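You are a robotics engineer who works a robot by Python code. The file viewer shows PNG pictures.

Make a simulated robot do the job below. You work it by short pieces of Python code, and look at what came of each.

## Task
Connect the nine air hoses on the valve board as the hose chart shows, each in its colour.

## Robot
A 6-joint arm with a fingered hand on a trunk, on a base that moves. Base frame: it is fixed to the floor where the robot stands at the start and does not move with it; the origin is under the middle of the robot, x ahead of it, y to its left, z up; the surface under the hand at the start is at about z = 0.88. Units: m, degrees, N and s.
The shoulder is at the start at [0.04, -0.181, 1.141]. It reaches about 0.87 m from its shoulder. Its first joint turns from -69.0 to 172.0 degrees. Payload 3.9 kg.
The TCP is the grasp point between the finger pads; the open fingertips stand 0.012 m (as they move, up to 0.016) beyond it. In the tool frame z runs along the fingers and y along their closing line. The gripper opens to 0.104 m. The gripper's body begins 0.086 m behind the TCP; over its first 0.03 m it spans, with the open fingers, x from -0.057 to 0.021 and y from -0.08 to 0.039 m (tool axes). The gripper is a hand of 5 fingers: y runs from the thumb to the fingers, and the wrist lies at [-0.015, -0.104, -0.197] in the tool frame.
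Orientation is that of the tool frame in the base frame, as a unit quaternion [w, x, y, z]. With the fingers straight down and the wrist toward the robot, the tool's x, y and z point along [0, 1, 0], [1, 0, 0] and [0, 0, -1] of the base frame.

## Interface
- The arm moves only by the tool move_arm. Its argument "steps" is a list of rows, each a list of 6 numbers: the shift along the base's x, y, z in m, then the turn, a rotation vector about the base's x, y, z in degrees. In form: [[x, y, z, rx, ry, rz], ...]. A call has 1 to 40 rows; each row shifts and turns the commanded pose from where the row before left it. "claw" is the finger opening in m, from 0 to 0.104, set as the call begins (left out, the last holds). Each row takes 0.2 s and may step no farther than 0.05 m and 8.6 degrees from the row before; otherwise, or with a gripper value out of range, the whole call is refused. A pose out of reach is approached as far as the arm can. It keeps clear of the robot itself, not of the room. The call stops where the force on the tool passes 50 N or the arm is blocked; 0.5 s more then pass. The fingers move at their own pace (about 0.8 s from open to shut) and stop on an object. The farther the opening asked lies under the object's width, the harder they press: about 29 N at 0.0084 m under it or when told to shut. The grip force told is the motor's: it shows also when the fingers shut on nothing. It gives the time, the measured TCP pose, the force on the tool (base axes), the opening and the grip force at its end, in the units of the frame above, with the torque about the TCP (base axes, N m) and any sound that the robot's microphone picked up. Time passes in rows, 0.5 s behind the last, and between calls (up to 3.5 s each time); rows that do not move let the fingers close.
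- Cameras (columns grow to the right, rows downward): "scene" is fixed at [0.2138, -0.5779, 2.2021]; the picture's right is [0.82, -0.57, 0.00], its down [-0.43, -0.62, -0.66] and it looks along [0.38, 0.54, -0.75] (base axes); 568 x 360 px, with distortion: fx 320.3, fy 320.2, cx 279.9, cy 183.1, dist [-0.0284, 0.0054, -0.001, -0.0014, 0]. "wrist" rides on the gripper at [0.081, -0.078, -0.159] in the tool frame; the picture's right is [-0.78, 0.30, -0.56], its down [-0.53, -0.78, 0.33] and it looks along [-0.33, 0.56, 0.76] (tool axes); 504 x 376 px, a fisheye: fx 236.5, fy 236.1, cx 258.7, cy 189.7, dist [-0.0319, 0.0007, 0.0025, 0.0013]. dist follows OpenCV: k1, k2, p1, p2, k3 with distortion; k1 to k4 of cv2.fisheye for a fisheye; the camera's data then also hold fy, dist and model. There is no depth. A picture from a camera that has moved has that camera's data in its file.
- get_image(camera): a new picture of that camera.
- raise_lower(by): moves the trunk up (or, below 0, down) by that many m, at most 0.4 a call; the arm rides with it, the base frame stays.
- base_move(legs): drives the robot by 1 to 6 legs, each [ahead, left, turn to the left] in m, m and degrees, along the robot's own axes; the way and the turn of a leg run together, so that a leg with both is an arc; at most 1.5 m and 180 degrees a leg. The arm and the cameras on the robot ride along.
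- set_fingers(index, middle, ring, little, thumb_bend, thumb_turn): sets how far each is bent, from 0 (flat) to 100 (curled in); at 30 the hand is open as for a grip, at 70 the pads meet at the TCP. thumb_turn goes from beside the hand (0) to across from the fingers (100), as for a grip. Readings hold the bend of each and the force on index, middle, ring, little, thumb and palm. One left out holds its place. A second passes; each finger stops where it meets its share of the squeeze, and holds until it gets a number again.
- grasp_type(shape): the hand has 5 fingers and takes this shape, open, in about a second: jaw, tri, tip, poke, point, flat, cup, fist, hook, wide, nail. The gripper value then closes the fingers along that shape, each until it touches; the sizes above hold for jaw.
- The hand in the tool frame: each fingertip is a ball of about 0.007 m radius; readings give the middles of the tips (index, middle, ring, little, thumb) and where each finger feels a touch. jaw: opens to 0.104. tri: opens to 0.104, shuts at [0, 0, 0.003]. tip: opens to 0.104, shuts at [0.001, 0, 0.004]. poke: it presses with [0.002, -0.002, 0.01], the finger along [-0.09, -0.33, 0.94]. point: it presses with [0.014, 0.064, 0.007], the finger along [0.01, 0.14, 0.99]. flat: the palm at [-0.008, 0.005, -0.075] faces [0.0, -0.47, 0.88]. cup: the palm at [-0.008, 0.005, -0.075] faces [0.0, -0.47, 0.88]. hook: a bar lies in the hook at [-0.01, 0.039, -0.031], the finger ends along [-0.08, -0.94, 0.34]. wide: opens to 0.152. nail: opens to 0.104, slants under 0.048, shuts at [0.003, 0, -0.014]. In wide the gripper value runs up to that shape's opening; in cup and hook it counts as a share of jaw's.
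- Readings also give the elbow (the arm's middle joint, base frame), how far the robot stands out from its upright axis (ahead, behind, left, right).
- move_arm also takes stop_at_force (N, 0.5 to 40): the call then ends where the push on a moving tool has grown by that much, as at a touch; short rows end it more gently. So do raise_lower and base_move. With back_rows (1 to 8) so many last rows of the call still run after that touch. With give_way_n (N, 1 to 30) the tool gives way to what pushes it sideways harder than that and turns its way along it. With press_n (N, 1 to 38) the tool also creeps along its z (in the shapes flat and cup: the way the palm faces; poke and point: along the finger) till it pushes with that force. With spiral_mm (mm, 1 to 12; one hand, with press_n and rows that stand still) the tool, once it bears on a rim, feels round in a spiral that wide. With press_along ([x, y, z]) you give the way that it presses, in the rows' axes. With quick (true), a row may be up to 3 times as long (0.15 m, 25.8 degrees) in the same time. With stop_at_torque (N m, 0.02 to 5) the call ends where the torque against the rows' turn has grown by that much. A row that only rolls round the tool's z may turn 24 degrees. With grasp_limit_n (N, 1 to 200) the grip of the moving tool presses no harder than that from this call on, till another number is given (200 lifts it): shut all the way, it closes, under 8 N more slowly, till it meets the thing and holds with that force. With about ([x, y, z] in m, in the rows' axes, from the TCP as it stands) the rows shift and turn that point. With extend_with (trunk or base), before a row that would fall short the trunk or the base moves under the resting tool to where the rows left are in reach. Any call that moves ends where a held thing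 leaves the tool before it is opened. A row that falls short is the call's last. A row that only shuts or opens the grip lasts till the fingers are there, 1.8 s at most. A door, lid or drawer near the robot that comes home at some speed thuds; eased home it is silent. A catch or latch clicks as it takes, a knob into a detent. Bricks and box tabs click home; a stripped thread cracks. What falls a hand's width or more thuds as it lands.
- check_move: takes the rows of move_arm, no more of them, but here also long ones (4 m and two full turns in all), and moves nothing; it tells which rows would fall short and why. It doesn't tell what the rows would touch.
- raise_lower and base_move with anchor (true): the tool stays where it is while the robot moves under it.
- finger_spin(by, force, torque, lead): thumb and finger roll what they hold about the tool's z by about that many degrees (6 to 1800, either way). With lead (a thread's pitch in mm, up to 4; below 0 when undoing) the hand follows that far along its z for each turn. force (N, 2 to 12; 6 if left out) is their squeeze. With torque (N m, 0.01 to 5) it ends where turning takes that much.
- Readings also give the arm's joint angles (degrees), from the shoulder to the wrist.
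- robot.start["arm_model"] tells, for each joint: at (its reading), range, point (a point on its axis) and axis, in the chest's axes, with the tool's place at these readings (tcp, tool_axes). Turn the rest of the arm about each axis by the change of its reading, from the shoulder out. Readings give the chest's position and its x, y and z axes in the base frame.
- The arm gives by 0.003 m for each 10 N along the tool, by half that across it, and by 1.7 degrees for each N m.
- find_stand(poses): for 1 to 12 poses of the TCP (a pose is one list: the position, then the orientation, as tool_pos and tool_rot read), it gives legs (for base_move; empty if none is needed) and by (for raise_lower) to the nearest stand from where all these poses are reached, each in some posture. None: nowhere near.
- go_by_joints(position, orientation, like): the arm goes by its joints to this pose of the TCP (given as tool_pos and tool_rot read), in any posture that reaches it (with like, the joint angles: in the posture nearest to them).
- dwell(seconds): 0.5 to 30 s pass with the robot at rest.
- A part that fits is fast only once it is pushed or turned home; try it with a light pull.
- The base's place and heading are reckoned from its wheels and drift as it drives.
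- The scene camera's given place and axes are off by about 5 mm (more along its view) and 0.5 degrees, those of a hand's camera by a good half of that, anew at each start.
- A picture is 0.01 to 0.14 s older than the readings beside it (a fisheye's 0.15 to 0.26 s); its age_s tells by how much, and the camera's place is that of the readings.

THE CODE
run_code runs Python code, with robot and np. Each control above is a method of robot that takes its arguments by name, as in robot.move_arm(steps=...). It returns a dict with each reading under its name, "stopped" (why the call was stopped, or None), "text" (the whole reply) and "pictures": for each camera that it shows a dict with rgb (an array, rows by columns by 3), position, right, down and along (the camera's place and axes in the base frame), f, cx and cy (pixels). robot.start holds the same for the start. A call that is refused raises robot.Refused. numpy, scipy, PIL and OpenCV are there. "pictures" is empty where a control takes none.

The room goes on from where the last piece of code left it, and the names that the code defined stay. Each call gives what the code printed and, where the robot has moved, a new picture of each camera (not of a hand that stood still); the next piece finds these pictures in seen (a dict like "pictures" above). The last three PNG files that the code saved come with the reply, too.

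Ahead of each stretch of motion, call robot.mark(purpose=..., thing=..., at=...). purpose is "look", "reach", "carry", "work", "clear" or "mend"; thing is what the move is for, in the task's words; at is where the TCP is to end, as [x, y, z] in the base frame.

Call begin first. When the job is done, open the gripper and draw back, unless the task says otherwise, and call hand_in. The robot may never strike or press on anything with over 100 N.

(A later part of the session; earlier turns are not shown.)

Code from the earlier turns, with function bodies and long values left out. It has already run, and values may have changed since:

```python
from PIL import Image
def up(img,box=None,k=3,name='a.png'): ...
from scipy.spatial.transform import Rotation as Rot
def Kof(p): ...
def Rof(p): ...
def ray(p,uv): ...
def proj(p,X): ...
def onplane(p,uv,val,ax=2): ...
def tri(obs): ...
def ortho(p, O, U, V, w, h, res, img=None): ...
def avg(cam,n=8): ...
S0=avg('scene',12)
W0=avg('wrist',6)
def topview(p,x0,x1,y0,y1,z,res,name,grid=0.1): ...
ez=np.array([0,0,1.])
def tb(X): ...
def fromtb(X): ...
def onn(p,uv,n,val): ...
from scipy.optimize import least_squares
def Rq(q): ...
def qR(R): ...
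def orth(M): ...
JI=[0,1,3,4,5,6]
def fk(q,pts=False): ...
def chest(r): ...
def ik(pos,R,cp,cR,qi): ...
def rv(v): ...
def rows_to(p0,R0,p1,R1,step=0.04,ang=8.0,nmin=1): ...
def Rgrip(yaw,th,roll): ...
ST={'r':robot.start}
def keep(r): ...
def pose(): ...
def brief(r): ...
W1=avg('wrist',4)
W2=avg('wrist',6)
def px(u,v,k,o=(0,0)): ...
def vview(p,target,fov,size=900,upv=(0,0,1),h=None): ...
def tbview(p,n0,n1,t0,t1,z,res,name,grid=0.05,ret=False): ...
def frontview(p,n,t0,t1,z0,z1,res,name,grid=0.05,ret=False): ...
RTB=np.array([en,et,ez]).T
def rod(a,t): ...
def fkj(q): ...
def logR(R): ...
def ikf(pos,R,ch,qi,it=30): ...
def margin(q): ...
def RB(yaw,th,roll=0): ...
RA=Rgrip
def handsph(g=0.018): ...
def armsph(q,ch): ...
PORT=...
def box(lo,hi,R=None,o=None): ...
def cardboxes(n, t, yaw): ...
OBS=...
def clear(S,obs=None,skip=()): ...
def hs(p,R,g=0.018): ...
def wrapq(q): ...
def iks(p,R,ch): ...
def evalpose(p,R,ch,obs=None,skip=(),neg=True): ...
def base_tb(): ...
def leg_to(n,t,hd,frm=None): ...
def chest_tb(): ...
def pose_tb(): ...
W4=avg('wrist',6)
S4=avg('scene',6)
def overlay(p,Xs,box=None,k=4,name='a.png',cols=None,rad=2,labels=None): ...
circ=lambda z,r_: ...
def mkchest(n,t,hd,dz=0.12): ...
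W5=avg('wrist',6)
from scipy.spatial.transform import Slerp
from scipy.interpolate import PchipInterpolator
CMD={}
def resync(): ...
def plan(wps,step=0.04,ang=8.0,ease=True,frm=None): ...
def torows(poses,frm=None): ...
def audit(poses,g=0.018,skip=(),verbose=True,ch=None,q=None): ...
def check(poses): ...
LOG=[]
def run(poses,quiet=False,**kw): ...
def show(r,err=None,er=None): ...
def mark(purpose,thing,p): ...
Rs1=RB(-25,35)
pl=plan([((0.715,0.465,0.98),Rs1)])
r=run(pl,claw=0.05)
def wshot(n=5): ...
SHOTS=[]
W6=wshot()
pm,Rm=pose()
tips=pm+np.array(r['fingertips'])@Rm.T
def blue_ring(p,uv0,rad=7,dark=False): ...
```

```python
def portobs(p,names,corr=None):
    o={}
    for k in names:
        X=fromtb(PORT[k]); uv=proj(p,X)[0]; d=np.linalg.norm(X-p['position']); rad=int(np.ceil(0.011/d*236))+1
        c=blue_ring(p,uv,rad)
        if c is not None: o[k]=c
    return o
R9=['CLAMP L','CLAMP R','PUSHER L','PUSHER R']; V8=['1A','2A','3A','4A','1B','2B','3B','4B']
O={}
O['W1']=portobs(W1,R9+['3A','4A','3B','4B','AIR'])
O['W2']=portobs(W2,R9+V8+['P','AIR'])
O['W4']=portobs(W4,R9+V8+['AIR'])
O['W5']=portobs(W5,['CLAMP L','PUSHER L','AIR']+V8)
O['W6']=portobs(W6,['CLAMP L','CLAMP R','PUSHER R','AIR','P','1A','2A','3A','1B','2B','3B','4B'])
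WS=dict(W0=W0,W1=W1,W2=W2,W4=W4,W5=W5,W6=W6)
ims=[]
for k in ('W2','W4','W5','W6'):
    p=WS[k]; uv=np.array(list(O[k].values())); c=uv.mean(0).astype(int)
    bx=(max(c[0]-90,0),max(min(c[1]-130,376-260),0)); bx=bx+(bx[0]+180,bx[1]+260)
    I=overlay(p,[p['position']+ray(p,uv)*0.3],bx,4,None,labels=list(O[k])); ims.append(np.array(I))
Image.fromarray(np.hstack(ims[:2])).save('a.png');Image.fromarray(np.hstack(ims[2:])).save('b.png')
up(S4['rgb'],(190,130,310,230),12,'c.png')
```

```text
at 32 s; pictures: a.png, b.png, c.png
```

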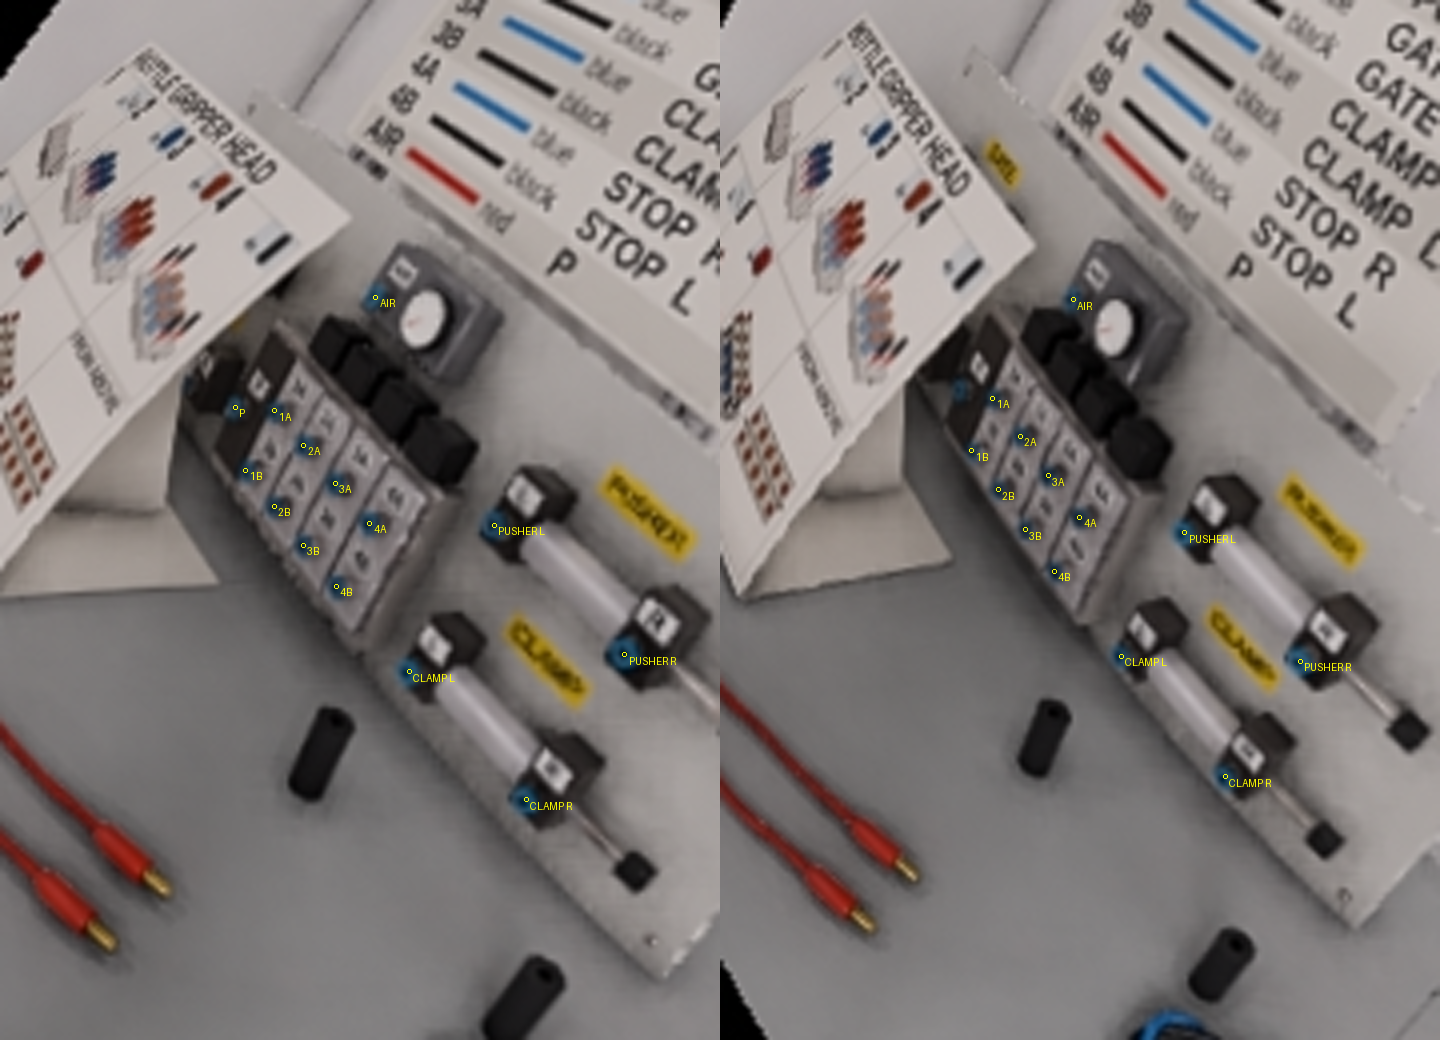

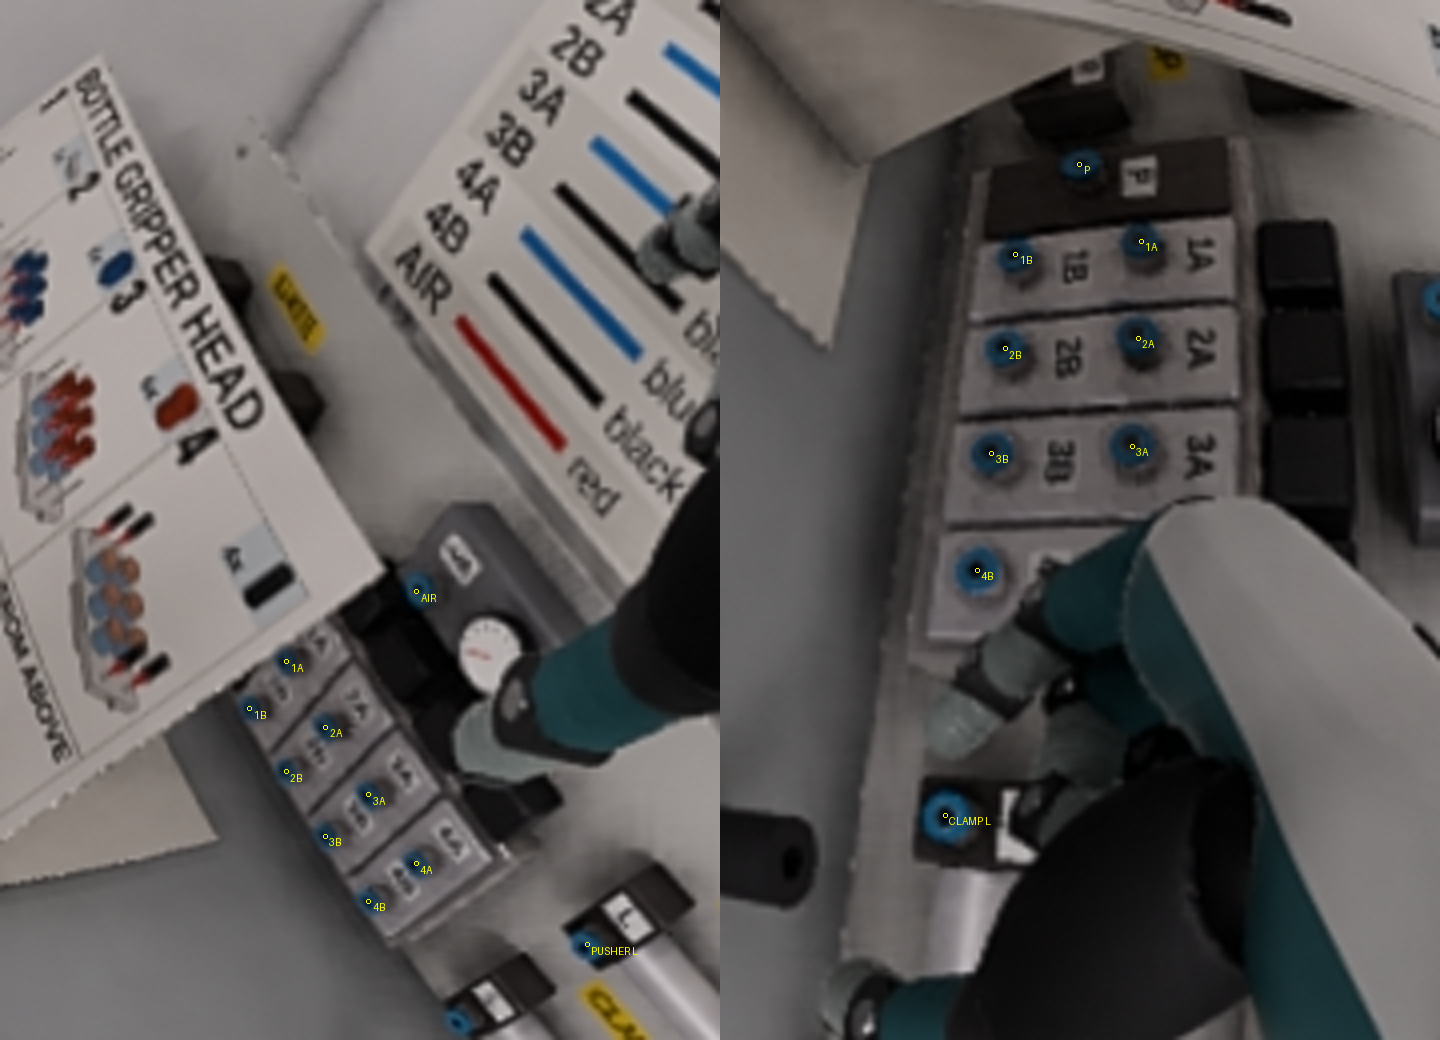

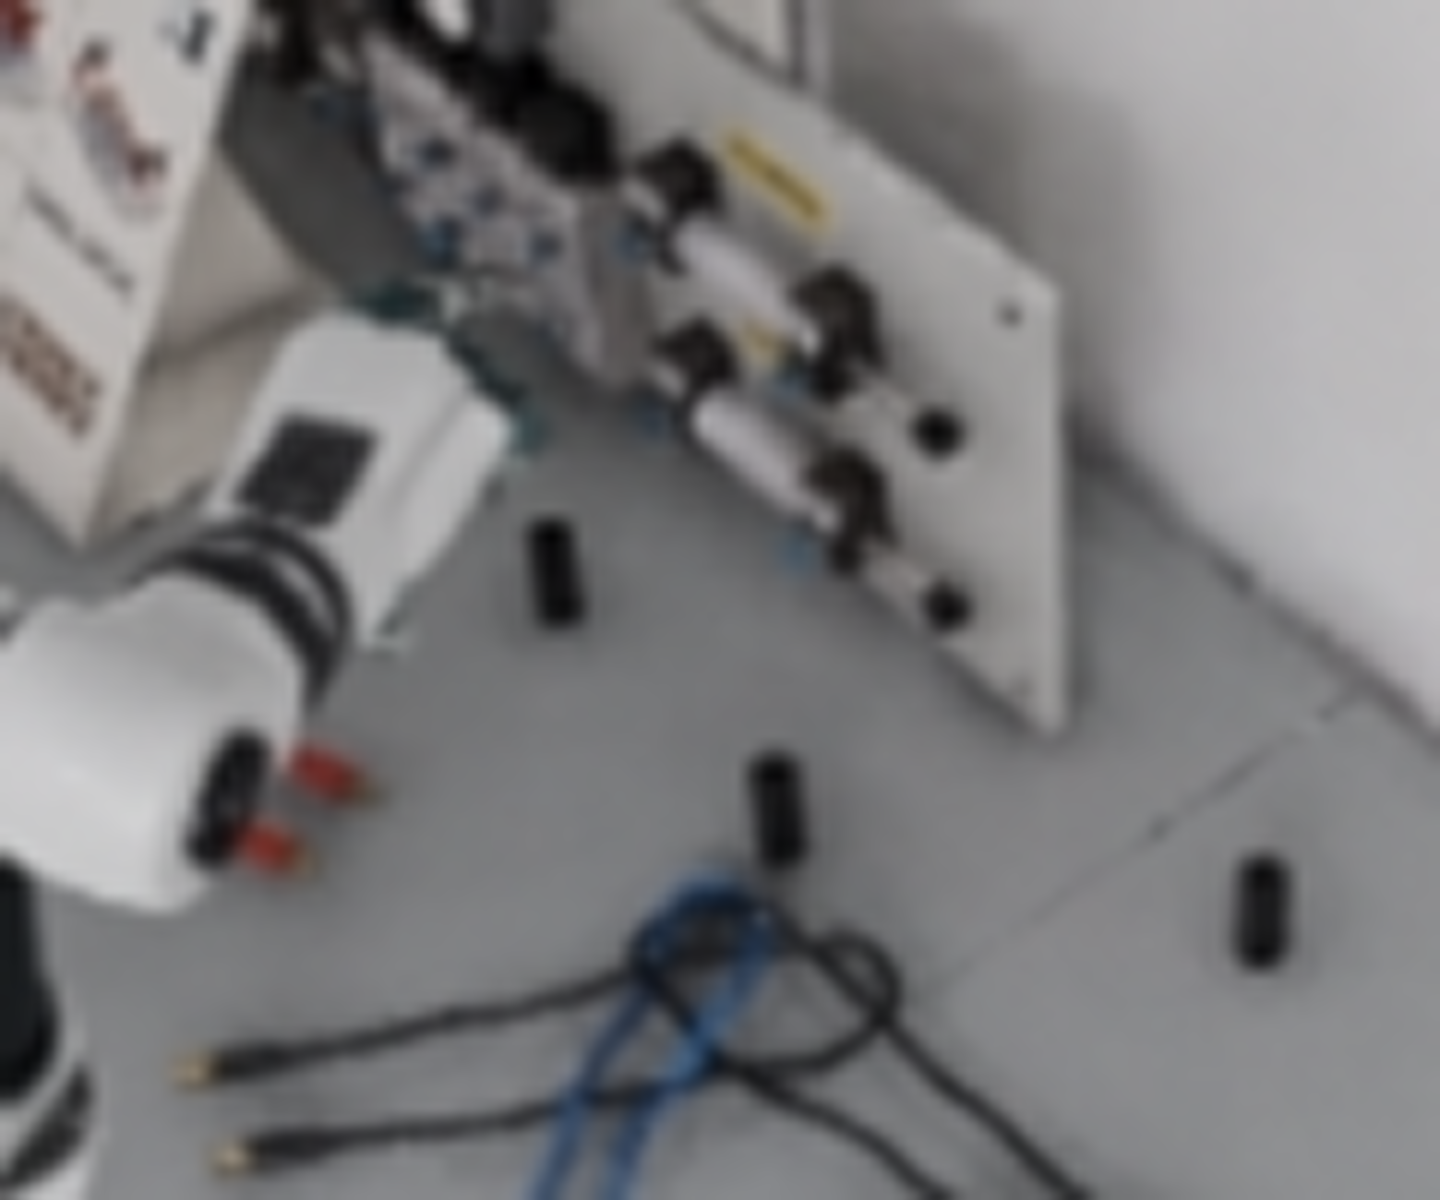

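```python
def org(k):
    c=np.array(list(O[k].values())).mean(0).astype(int); return (max(c[0]-90,0),max(min(c[1]-130,376-260),0))
o2,o4,o5=org('W2'),org('W4'),org('W5')
OB={k:dict(v) for k,v in O.items()}
OB['W2'].update({k:px(*v,4,o2) for k,v in dict(sp1t=(336,719),sp1b=(306,785),sp2t=(546,973),red1=(157,884),red2=(102,937),scbr=(651,940),cfb=(219,582),ctr=(351,215)).items()})
OB['W2'].update(sctr=px(801,572,3),cfr=px(123,533,3),ctl=px(246,117,3))
OB['W4'].update({k:px(v[0]-720,v[1],4,o4) for k,v in dict(sp1t=(1054,711),sp1b=(1035,764),sp2t=(1237,944),sp2b=(1209,985),red1=(906,871),red2=(866,921),scbr=(1344,895),cfb=(952,562),ctr=(1036,245),cfr=(740,600),ctl=(866,13)).items()})
OB['W5'].update({k:px(*v,4,o5) for k,v in dict(ctr=(386,565),ctl=(103,53),cfb=(217,840)).items()}); OB['W5'].update(cfr=px(257,1023,3),cfl=px(166,580,3))
OB['W6'].update({k:px(*v,3) for k,v in dict(sp1t=(668,708),sp1b=(553,692),red1=(227,773),red2=(71,822),scbr=(703,1053),cfb=(697,326),cfr=(409,66)).items()})
OB['W1'].update({k:px(*v,2.5) for k,v in dict(sp1t=(148,289),sp2t=(197,372),scbr=(276,398),sctr=(369,227),ctr=(182,85),cfb=(122,262),rb1=(724,767),rb2=(735,798),rk1=(686,819),sp3t=(366,470),bk2=(322,610),bk3=(309,630)).items()})
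OB['W0']={k:px(*v,2.5) for k,v in dict(rb1=(644,163),rb2=(648,189),rk1=(580,200),bk2=(202,87),h1=(333,304),h2=(279,387),h3=(479,490),h4=(514,400)).items()}
OB['S']={k:px(*v,12,(190,130)) for k,v in {'sp1t':(550,535),'sp1b':(560,610),'sp2t':(775,770),'sp2b':(782,850),'sp3t':(1264,873),'sctr':(1011,314),'scbr':(1018,688),'CLAMP R':(797,553),'PUSHER R':(790,382),'CLAMP L':(654,420),'PUSHER L':(632,245),'red1':(370,790),'red2':(305,862),'cfr':(85,548)}.items()}
OB['S'].update({k:px(*v,5,(200,180)) for k,v in dict(rb1=(932,431),rb2=(917,473),rk1=(810,488),bk2=(436,280),bk3=(418,301),h1=(503,572),h2=(446,623),h4=(617,691)).items()})
OB['S'].update(ctr=px(490,778,8,(150,30)),ctl=px(183,518,8,(150,30)),cfb=px(592,1040,8,(150,30)),cfl=px(93,868,8,(150,30)))
WS['S']=S0
STAND=dict(W0=0,W1=0,W2=1,W4=1,W5=2,W6=2)
def corrcam(p,mount=np.zeros(6),st=np.zeros(3),noise=np.zeros(6),piv=(0,0,0)):
    q=dict(p); R=orth(Rof(p)); pos=np.array(p['position'],float)
    pos=pos+R.T@mount[:3]+noise[:3]; R=rod_v(mount[3:]).T@R@rod_v(noise[3:]).T
    Z=rod(ez,st[2]); pos=Z@(pos-piv)+piv+np.r_[st[:2],0]; R=R@Z.T
    q['position']=pos;q['right'],q['down'],q['along']=R; return q
def rod_v(w):
    n=np.linalg.norm(w); return np.eye(3) if n<1e-12 else rod(w/n,n)
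names=sorted({k for o in OB.values() for k in o if sum(k in oo for oo in OB.values())>=2})
X0=np.array([tri([(WS[s_],o[k]) for s_,o in OB.items() if k in o])[0] for k in names])
shots=[s_ for s_ in OB if s_!='S']; PIV={0:np.zeros(3),1:np.array([-0.02,0.33,0]),2:np.array([0.04,0.46,0])}
def unpack(x):
    m=x[:6];sc_=x[6:12];st={0:x[12:15],1:x[15:18],2:np.zeros(3)};nz=x[18:18+6*len(shots)].reshape(-1,6);X=x[18+6*len(shots):].reshape(-1,3)
    C={s_:corrcam(WS[s_],m,st[STAND[s_]],nz[i],PIV[STAND[s_]]) for i,s_ in enumerate(shots)}; C['S']=corrcam(S0,sc_)
    return m,sc_,st,nz,X,C
dg=np.pi/180
def resid(x):
    m,sc_,st,nz,X,C=unpack(x); r=[]
    for s_,o in OB.items():
        ks=[k for k in o if k in names]; e=proj(C[s_],X[[names.index(k) for k in ks]])-np.array([o[k] for k in ks])
        r.append((e/np.array([[0.3 if (k in PORT and s_!='S') else 0.5] for k in ks])).ravel())
    r+=[m[:3]/0.002,m[3:]/(0.25*dg),sc_[:3]/0.008,sc_[3:]/(0.6*dg),st[1]/[0.003,0.003,0.3*dg],(st[0]-st[1])/[0.004,0.004,0.3*dg],(nz/([0.001]*3+[0.07*dg]*3)).ravel()]
    return np.concatenate(r)
sol=least_squares(resid,np.r_[np.zeros(18+6*len(shots)),X0.ravel()],loss='soft_l1',x_scale=0.002)
m,sc_,st,nz,X,C=unpack(sol.x)
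print('rms',np.sqrt(np.mean(sol.fun**2)),'mount',(m[:3]*1e3).round(1),(m[3:]/dg).round(2),'scene',(sc_[:3]*1e3).round(1),(sc_[3:]/dg).round(2),{k:(v*[1e3,1e3,1/dg]).round(2) for k,v in st.items()})
for k,x in zip(names,X): print(k,tb(x).round(4))
```

```text
rms 0.49394010755341866 mount [0.5 0.4 1. ] [-0.24  0.09  0.21] scene [-2.2  0.  -3.2] [-0.   -0.21 -0.04] {0: array([ 2.3 , -2.25, -0.31]), 1: array([ 0.38, -1.77, -0.25]), 2: array([0., 0., 0.])}
1A [0.8106 0.687  0.9902]
1B [0.81   0.6871 0.9407]
2A [0.8118 0.6432 0.9899]
2B [0.8111 0.643  0.9405]
3A [0.8122 0.5999 0.9896]
3B [0.8112 0.5996 0.9402]
4A [0.8117 0.5558 0.9904]
4B [0.8112 0.5562 0.9402]
AIR [0.8098 0.653  1.0984]
CLAMP L [0.8146 0.4755 0.9387]
CLAMP R [0.8146 0.3651 0.9395]
P [0.815  0.7377 0.9623]
PUSHER L [0.8122 0.4743 1.0502]
PUSHER R [0.8146 0.3656 1.0489]
bk2 [0.7108 0.0049 0.8842]
bk3 [ 0.6809 -0.0058  0.8867]
cfb [0.779  0.6303 0.8867]
cfl [0.5776 0.9989 0.929 ]
cfr [0.5929 0.6304 0.8842]
ctl [0.7436 1.0593 1.1395]
ctr [0.7416 0.6355 1.1454]
h1 [ 0.5484 -0.2581  0.9259]
h2 [ 0.4859 -0.258   0.9233]
h4 [ 0.5503 -0.3864  0.9249]
rb1 [ 0.941  -0.4093  0.885 ]
rb2 [ 0.8935 -0.4265  0.8887]
red1 [0.6089 0.4183 0.889 ]
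red2 [0.5657 0.402  0.8892]
rk1 [ 0.8139 -0.3706  0.8851]
scbr [0.8571 0.2657 0.9028]
sctr [0.8593 0.2676 1.1305]
sp1b [0.7386 0.4539 0.8814]
sp1t [0.7394 0.4553 0.9327]
sp2b [0.7294 0.2759 0.8842]
sp2t [0.7295 0.2776 0.9343]
sp3t [0.8517 0.1021 0.9311]
at 32 s; pictures: none, as the robot has not moved
```

```python
MOUNT=m.copy(); SCN=sc_.copy(); ZT=0.881
for k in PORT:
    if k in names: PORT[k]=tuple(tb(X[names.index(k)]).round(4))
PORT.update({'GATE R':(0.812,0.815,1.0495),'GATE L':(0.812,0.925,1.0495),'STOP R':(0.812,0.815,0.939),'STOP L':(0.812,0.925,0.939)})
OBS['table']=box([0.393,-0.79,ZT-0.04],[1.0,1.13,ZT]); OBS.update(cardboxes(0.594,0.843,0)); OBS['board']=box([0.858,0.243,ZT],[0.89,1.05,1.152]); OBS['cylR']=box([0.822,0.29,0.928],[0.86,0.49,1.085])
def spbox(n,t): return box([n-0.011,t-0.011,ZT],[n+0.011,t+0.011,ZT+0.052])
OBS['sp2']=spbox(0.7295,0.277);OBS['sp3']=spbox(0.852,0.102);OBS['sp4']=spbox(0.90,-0.24)
SP_ORIG={'sp1':(0.739,0.455),'sp2':(0.7295,0.277)}
TIPC=np.array([0,0,0.004])
g1=np.array([0.739,0.455,0.919])-Rs1@TIPC
pl=plan([(g1+[-0.003,0,0.03],Rs1),(g1,Rs1)],step=0.025); audit(pl,0.05)
r=run(pl); W7=wshot()
up(W7['rgb'],(170,150,340,320),6,'a.png')
```

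```text
rows 4 ikerr 0.000 jump 3 margin (18, 0, [28, -5, 101, 1, -79, -56]) arm (0.069, 'table', 2, 1) hand (0.032, 'table', 0, 3) end [25, -3, 95, 3, -70, -57]
t 33.3 stop: None | tcp [0.7361 0.4552 0.9209] err mm [-0.8 -0.8 -1.4] [-0.1  0.3  0.1] | F [-0.2 -0.6 -0.5] gap 0.0503 grip 0.0 ff [0.0, 0.1, 0.0, 0.0, 0.0, 0.0]
at 33 s; pictures: scene, wrist, a.png
```

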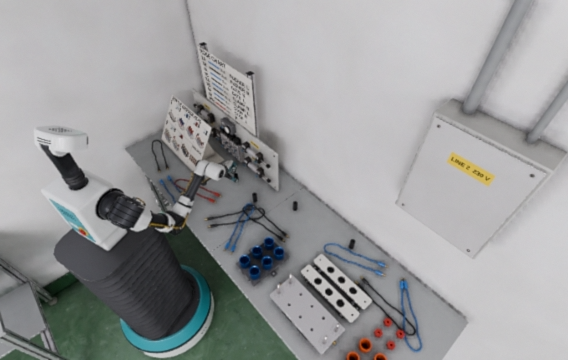

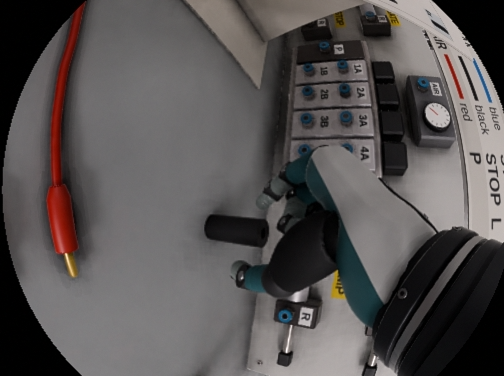

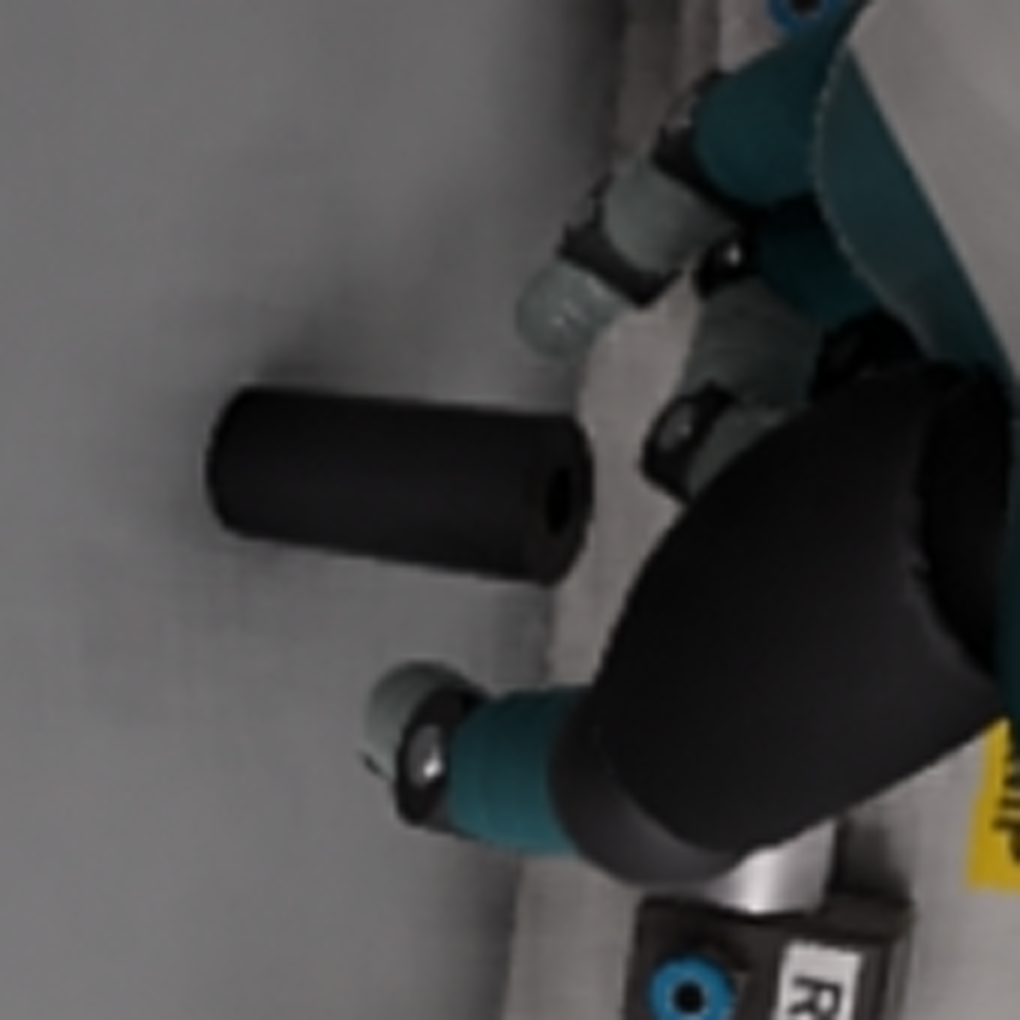

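```python
def cam(p): return corrcam(p,MOUNT)
c7=cam(W7)
print(tb(onplane(c7,px(560,497,6,(170,150)),0.933)).round(4),tb(onplane(c7,px(245,460,6,(170,150)),0.881)).round(4), CMD['p']+CMD['R']@TIPC)
mark('reach','loose spacer in front of the valve board',g1)
r=run([],hold=1,claw=0.0,grasp_limit_n=10); print(r['text'])
W8=wshot(); up(W8['rgb'],(170,150,340,320),6,'a.png')
```

```text
[[0.7278 0.4567 0.933 ]] [[0.7305 0.4561 0.881 ]] [0.73874785 0.45476052 0.91858472]
t 35.3 stop: None | tcp [0.736  0.4552 0.9211] err mm [-0.7 -0.5 -0.8] [ 0.  0. -0.] | F [-0.6  0.2 -0.6] gap 0.0186 grip 9.6 ff [10.6, 0.0, 0.1, 0.0, 10.6, 0.0]
    {'mean force': [-0.06, 0.1, 0.02], 'touch': [[0.0006, 0.0099, 0.004], None, None, None, [0.0008, -0.0143, 0.0029]]}
time_s: 35.3
tool_pos: [0.6816, 0.5332, 0.9211]
tool_rot: [0.296, 0.155, 0.941, -0.049]
wrist_force: [-0.6, 0.1, -0.6]
mean force: [-0.06, 0.1, 0.02]
torque: [-0.01, 0.01, 0.03]
finger_gap: 0.0186
grip_force: 9.6
shape: tip
bend: [64.0, 96.0, 98.0, 99.0, 61.0, 100.0]
finger forces: [10.6, 0.0, 0.1, 0.0, 10.6, 0.0]
fingertips: [[0.0004, 0.0145, 0.0044], [-0.0091, -0.0034, -0.0524], [-0.0249, -0.008, -0.06], [-0.036, -0.0067, -0.0664], [-0.0001, -0.0194, 0.0036]]
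touch: [[0.0006, 0.0099, 0.004], -, -, -, [0.0008, -0.0143, 0.0029]]
joint angles: [25.4, -3.4, 0.0, 95.1, 2.8, -70.6, -56.7]
elbow: [0.2712, 0.3969, 0.9767]
joints allow a turn about the tool's z of: [30.0, -140.0]
trunk travel left (down, up): [-0.37, 0.087]
robot x, y, heading: [0.043, 0.4604, 26.5]
stands out: [0.637, 0.301, 0.284, 0.288]
chest position: [0.022, 0.4499, 1.2663]
chest axes: [[0.8945, 0.4465, -0.0225], [-0.4466, 0.8947, 0.0019], [0.0209, 0.0084, 0.9997]]
at 35 s; pictures: scene, wrist, a.png
```

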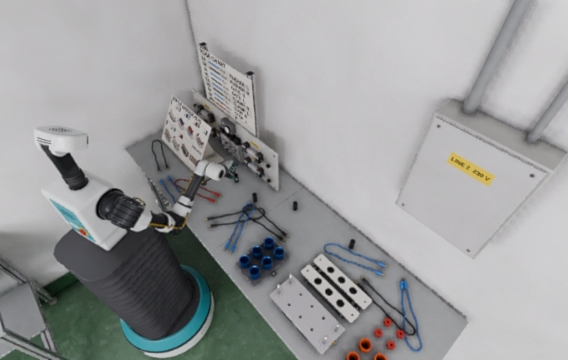

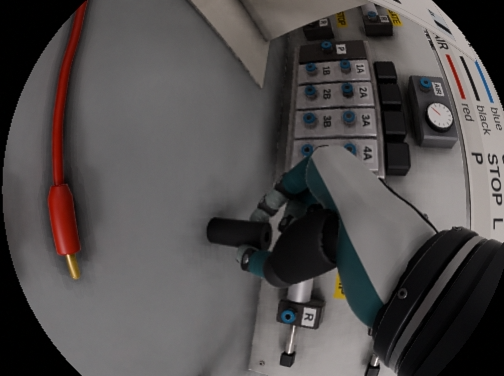

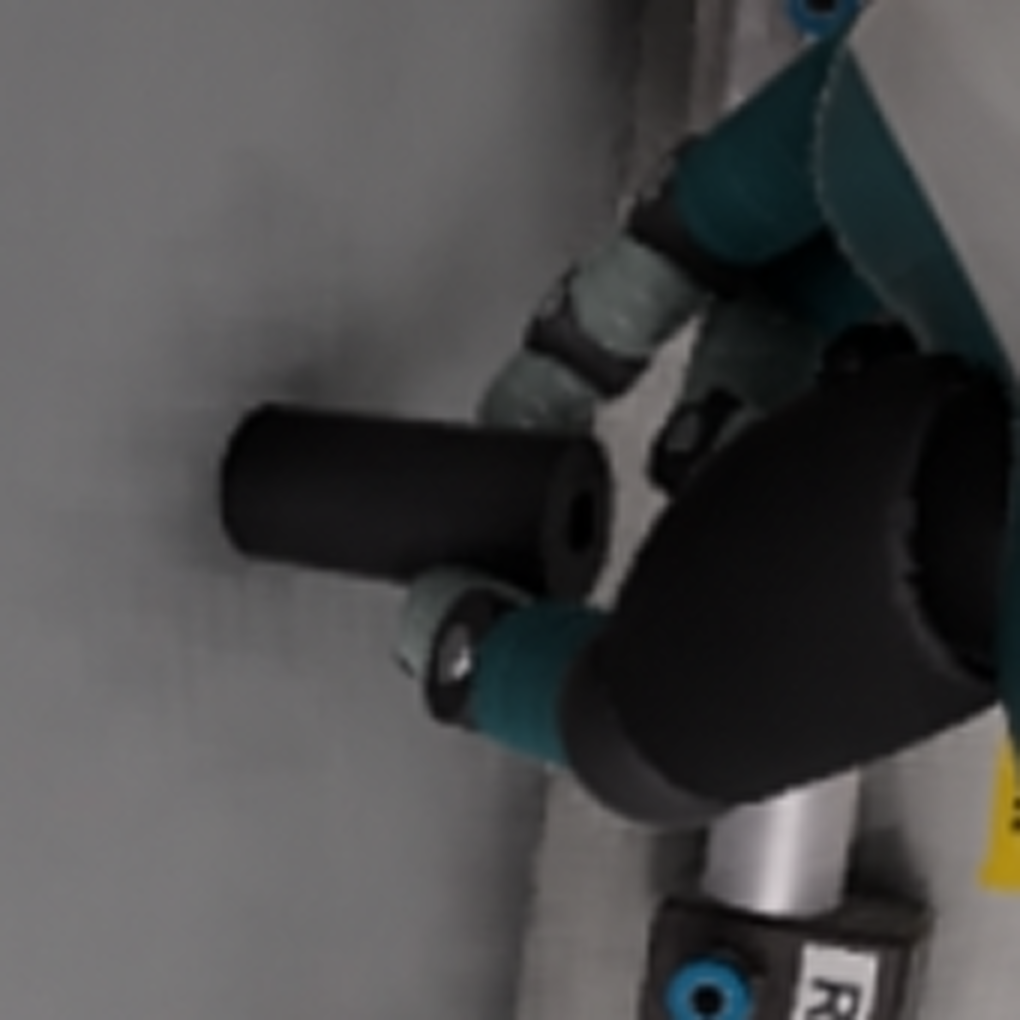

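```python
W8=wshot(); c8=cam(W8)
def Rz(a): return rv([0,0,a])
pk1=np.array([0.885,0.17,g1[2]]); Rp=Rz(-5)@Rs1
p_=CMD['p']
pl=plan([(p_+[0,0,0.04],Rs1),((0.745,0.36,1.0),Rs1),((0.79,0.21,1.0),Rp),(pk1+[-0.005,0,0.04],Rp),(pk1+[0,0,0.006],Rp)],step=0.035)
audit(pl,0.02); print(check(pl))
S=np.array([np.r_[p+R@TIPC-[0,0,k],0.011] for p,R in pl for k in (0,0.028)]); print(clear(S,skip=('table',)))
```

```text
rows 14 ikerr 0.000 jump 13 margin (20, 0, [27, -3, 97, 3, -74, -56]) arm (0.061, 'table', 2, 3) hand (0.01, 'board', 3, 12) end [48, 32, 49, 44, -55, -78]
['every row is in reach']
(0.031, 'sp2', 13)
at 35 s; pictures: scene, wrist
```

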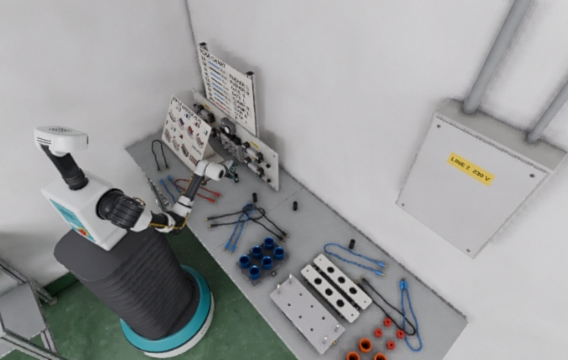

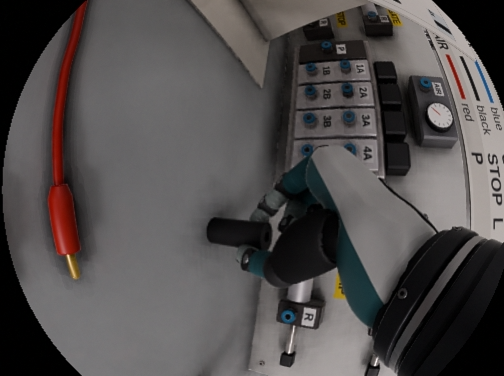

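```python
pk1=np.array([0.872,0.163,g1[2]]); Rp=Rs1
pl=plan([(p_+[0,0,0.04],Rs1),((0.745,0.36,1.0),Rs1),((0.79,0.20,1.0),Rp),(pk1+[-0.005,0,0.04],Rp),(pk1+[0,0,0.005],Rp)],step=0.035)
a_=audit(pl,0.04)
assert a_['h']>0.012 and a_['e']<1e-3
mark('carry','loose spacer, out of the hoses way',pk1)
r=run(pl)
r=run(plan([(pk1-[0,0,0.003],Rp)],step=0.003,ease=False),stop_at_force=2.5)
```

```text
rows 14 ikerr 0.000 jump 13 margin (20, 0, [27, -3, 97, 3, -74, -56]) arm (0.061, 'table', 2, 3) hand (0.017, 'sp3', 5, 13) end [45, 35, 53, 50, -58, -83]
t 38.5 stop: None | tcp [0.8716 0.1622 0.9265] err mm [-0.4 -0.8 -0.8] [ 0.   0.1 -0. ] | F [1.2 0.5 0. ] gap 0.0183 grip 10.2 ff [9.8, 0.0, 0.0, 0.0, 9.8, 0.1]
    {'touch': [[0.0009, 0.0108, 0.0037], None, None, None, [-0.0008, -0.0143, 0.0026]]}
t 40.0 stop: stopped in row 3: the force on the tool changed by as much as was asked; the commanded pose now lies on the row's line, as far along as the tool got | tcp [0.8729 0.1633 0.9198] err mm [0.9 0.3 0.5] [ 0.   0.1 -0. ] | F [0.1 0.9 1. ] gap 0.0183 grip 10.1 ff [10.0, 0.1, 0.0, 0.1, 9.9, 0.1]
    {'touch': [[-0.0001, 0.0104, 0.0039], None, None, None, [-0.0004, -0.0133, 0.0028]], 'stopped in row 3': "the force on the tool changed by as much as was asked; the commanded pose now lies on the row's line, as far along as the tool got"}
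at 40 s; pictures: scene, wrist
```

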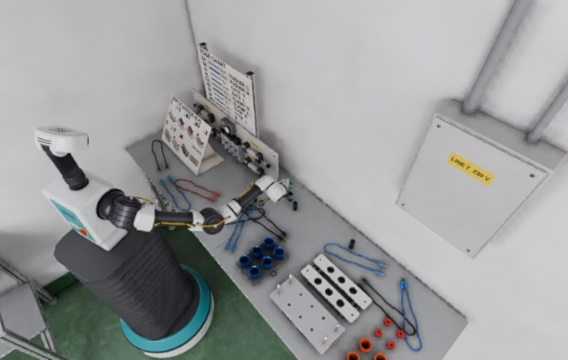

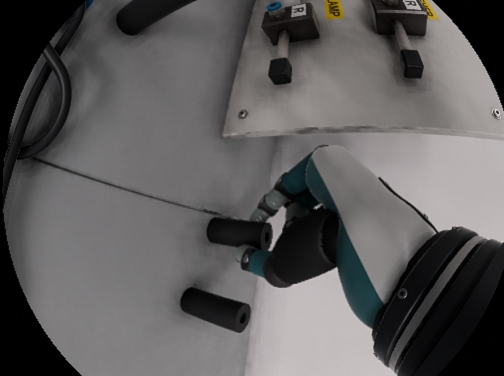

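```python
def show(r,err=None,er=None):
    pm,Rm=pose_tb()
    print('t',r['time_s'],'stop:',(r['stopped'] or '')[:110] or None,'| tcp',pm.round(4),'err mm',None if err is None else (err*1000).round(1),None if er is None else er.round(1),'| F',(RTB.T@np.array(r['wrist_force'])).round(1),'gap',r['finger_gap'],'grip',r['grip_force'],'ff',r['finger forces'])
    ex={k:v for k,v in r.items() if k not in robot.start and not k.startswith('joints allow') and not k.startswith('stopped in')}
    if ex: print('   ',ex)
SP_PARK={'sp1':CMD['p'].copy()}
OBS['sp1']=spbox(*(CMD['p']+CMD['R']@TIPC)[:2])
mark('clear','loose spacer',CMD['p']+[0,0,0.04])
r=run([],hold=1,claw=0.045)
g2=np.array([0.7295,0.277,0.919])-Rs1@TIPC
p_=CMD['p']
pl=plan([(p_+[-0.005,0,0.04],Rs1),((0.80,0.21,0.985),Rs1),(g2+[-0.003,0,0.04],Rs1)],step=0.035); a_=audit(pl,0.045)
mark('reach','second loose spacer',g2)
r=run(pl,hold=1)
W9=wshot(); c9=cam(W9)
overlay(c9,[fromtb([[0.7295,0.277,0.881],[0.7295,0.277,0.933]])],None,3,'a.png')
```

```text
t 42.2 stop: None | tcp [0.8726 0.1635 0.9208] err mm [-0.3  0.2  1. ] [0. 0. 0.] | F [-0.3  0.2 -0.8] gap 0.045 grip 0.1 ff [0.0, 0.0, 0.0, 0.0, 0.1, 0.0]
    {'mean force': [0.08, 0.02, 0.12]}
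rows 8 ikerr 0.000 jump 12 margin (34, 7, [13, 35, 110, 35, -69, -44]) arm (0.094, 'table', 2, 7) hand (0.009, 'sp1', 4, 0) end [13, 35, 110, 35, -69, -44]
t 45.0 stop: None | tcp [0.7224 0.2788 0.9633] err mm [-2.1  0.8  1. ] [-0. -0. -0.] | F [-1.4  0.3  0.3] gap 0.045 grip 0.1 ff [0.0, 0.1, 0.1, 0.1, 0.0, 0.0]
at 45 s; pictures: scene, wrist, a.png
```

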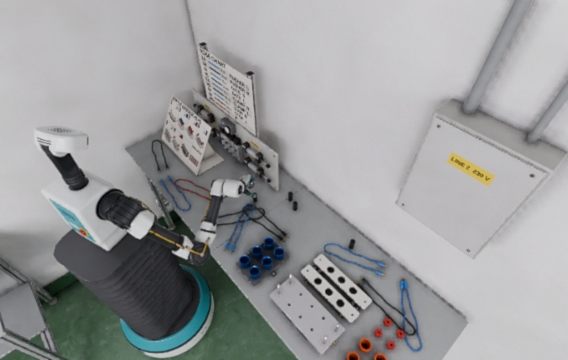

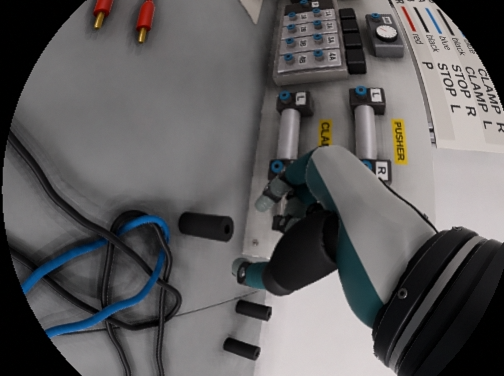

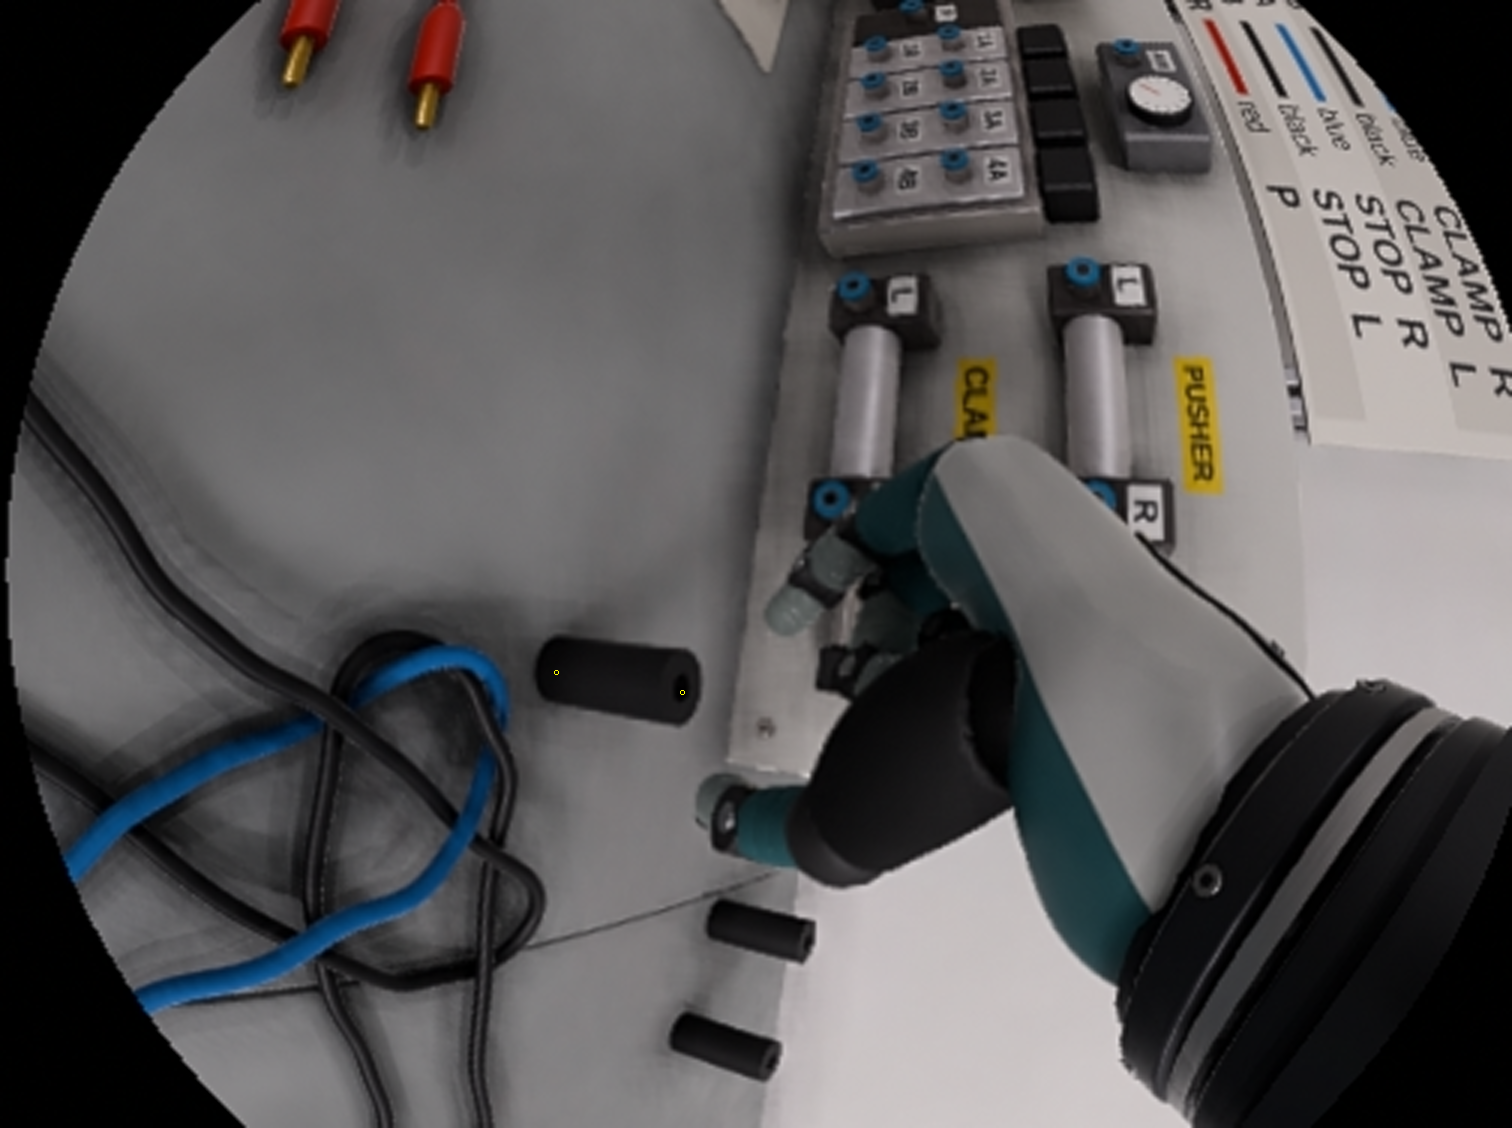

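```python
del OBS['sp2']
g2=np.array([0.729,0.278,0.919])-Rs1@TIPC
r=run(plan([(g2,Rs1)],step=0.025))
r=run([],hold=1,claw=0.0,grasp_limit_n=10); print(r['fingertips'])
if 0.015<r['finger_gap']<0.022 and min(r['finger forces'][0],r['finger forces'][4])>5:
    pk2=np.array([0.815,0.183,g2[2]])
    p_=CMD['p']
    pl=plan([(p_+[0,0,0.02],Rs1),((0.785,0.22,0.945),Rs1),(pk2+[0,0,0.004],Rs1)],step=0.03); a_=audit(pl,0.045)
    assert a_['h']>0.012 and a_['e']<1e-3
    mark('carry','second loose spacer, out of the hoses way',pk2)
    r=run(pl)
    r=run(plan([(pk2-[0,0,0.004],Rs1)],step=0.003,ease=False),stop_at_force=2.5)
```

```text
t 46.1 stop: None | tcp [0.7269 0.2771 0.9225] err mm [-0.  -1.9  0.2] [-0.2  0.   0.1] | F [ 0.7 -0.8  0.1] gap 0.045 grip 0.0 ff [0.1, 0.0, 0.0, 0.1, 0.0, 0.0]
t 47.7 stop: None | tcp [0.7271 0.2769 0.9222] err mm [ 0.2 -1.5 -0.1] [-0.1  0.   0. ] | F [ 0.2 -0.   0.2] gap 0.0189 grip 9.9 ff [8.0, 0.0, 0.1, 0.0, 7.7, 0.1]
    {'mean force': [-0.06, -0.17, 0.05], 'touch': [[0.0005, 0.0099, 0.0044], None, None, None, [-0.0009, -0.0137, 0.0042]]}
[[-0.0007, 0.0151, 0.0038], [-0.0079, -0.0037, -0.0497], [-0.0253, -0.0071, -0.0579], [-0.0355, -0.008, -0.0634], [0.0002, -0.019, 0.0033]]
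rows 7 ikerr 0.000 jump 6 margin (37, 0, [12, 32, 107, 34, -66, -47]) arm (0.091, 'table', 2, 0) hand (0.035, 'board', 9, 5) end [26, 39, 79, 50, -59, -66]
t 49.6 stop: None | tcp [0.8139 0.1841 0.9275] err mm [-1.1  1.1  1.2] [-0.1 -0.   0.1] | F [-0.  -0.2  0.4] gap 0.0161 grip 9.9 ff [9.1, 0.0, 0.0, 0.0, 8.9, 0.0]
    {'touch': [[0.0009, 0.0104, 0.0048], None, None, None, [-0.0014, -0.0131, 0.0042]]}
t 50.8 stop: stopped in row 3: the force on the tool changed by as much as was asked; the commanded pose now lies on the ro | tcp [0.816  0.1843 0.9233] err mm [1.  1.3 5. ] [-0.1 -0.1  0.1] | F [ 0.  -0.6  1.7] gap 0.0161 grip 10.3 ff [9.2, 0.0, 0.0, 0.1, 9.3, 0.0]
    {'touch': [[0.0008, 0.0103, 0.0048], None, None, None, [-0.0014, -0.0131, 0.0046]]}
at 51 s; pictures: scene, wrist
```

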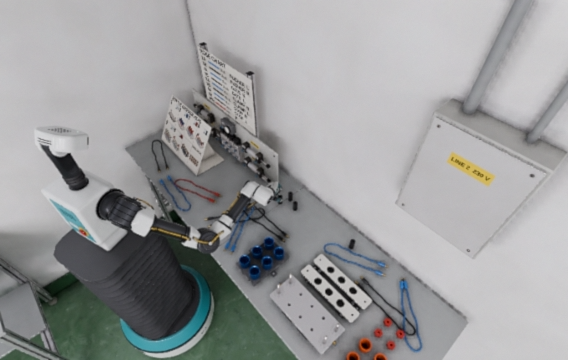

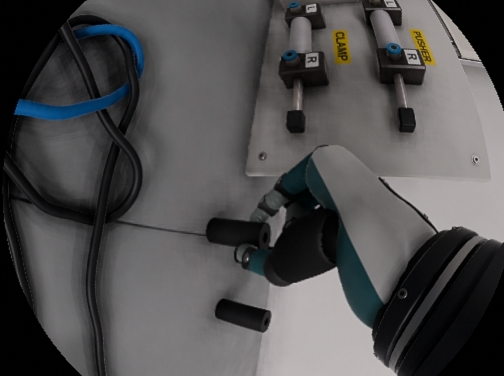

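```python
SP_PARK['sp2']=CMD['p'].copy(); OBS['sp2']=spbox(*(CMD['p']+CMD['R']@TIPC)[:2])
W10=wshot()
Sc=corrcam(S0,SCN)
tbview(Sc,0.36,0.70,0.38,1.16,0.889,0.0005,'a.png')
tbview(cam(W5),0.40,0.70,0.70,1.20,0.886,0.0005,'b.png')
def score(e):
    if e is None: return -99
    return int(min(e[1],e[2]-20,e[3][0]*1000))
picks={'KL-B':((0.512,0.815),lambda th:RB(-105,th)),'BL-A':((0.475,0.715),lambda th:RA(88,th-5,0)),'BL-B':((0.475,0.715),lambda th:RB(88,th)),'R-B':((0.60,0.447),lambda th:RB(-68,th)),
'K1-B':((0.49,0.335),lambda th:RB(152,th)),'K1-A':((0.49,0.335),lambda th:RA(152,th-5,0)),'BP-B':((0.475,0.14),lambda th:RB(-150,th)),'K2-B':((0.71,0.025),lambda th:RB(-88,th))}
print(list(picks))
for t,hd in ((0.45,20),(0.45,0),(0.6,0),(0.6,20),(0.72,20),(0.78,20),(0.78,35),(0.7,40)):
    ch=mkchest(0.095,t,hd)
    print(t,hd,[score(evalpose(np.r_[p,0.892],f(40),ch,skip=('cardface','cardrib'),neg=False)) for p,f in picks.values()])
```

```text
['KL-B', 'BL-A', 'BL-B', 'R-B', 'K1-B', 'K1-A', 'BP-B', 'K2-B']
0.45 20 [-99, -41, -3, -8, -44, 30, -11, 49]
0.45 0 [-99, -88, -18, -25, -29, 1, 8, 32]
0.6 0 [-99, -44, -19, -7, -27, 4, 10, 25]
0.6 20 [-19, -24, -15, 15, -42, 38, -3, 48]
0.72 20 [-18, 6, -8, 25, -32, 33, -99, 10]
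0.78 20 [-16, 4, -1, 25, -25, 17, -99, -99]
0.78 35 [-3, 7, 26, -99, -99, -6, -99, -99]
0.7 40 [-3, 2, 22, -99, -99, -99, -99, -99]
at 51 s; pictures: a.png, b.png
```

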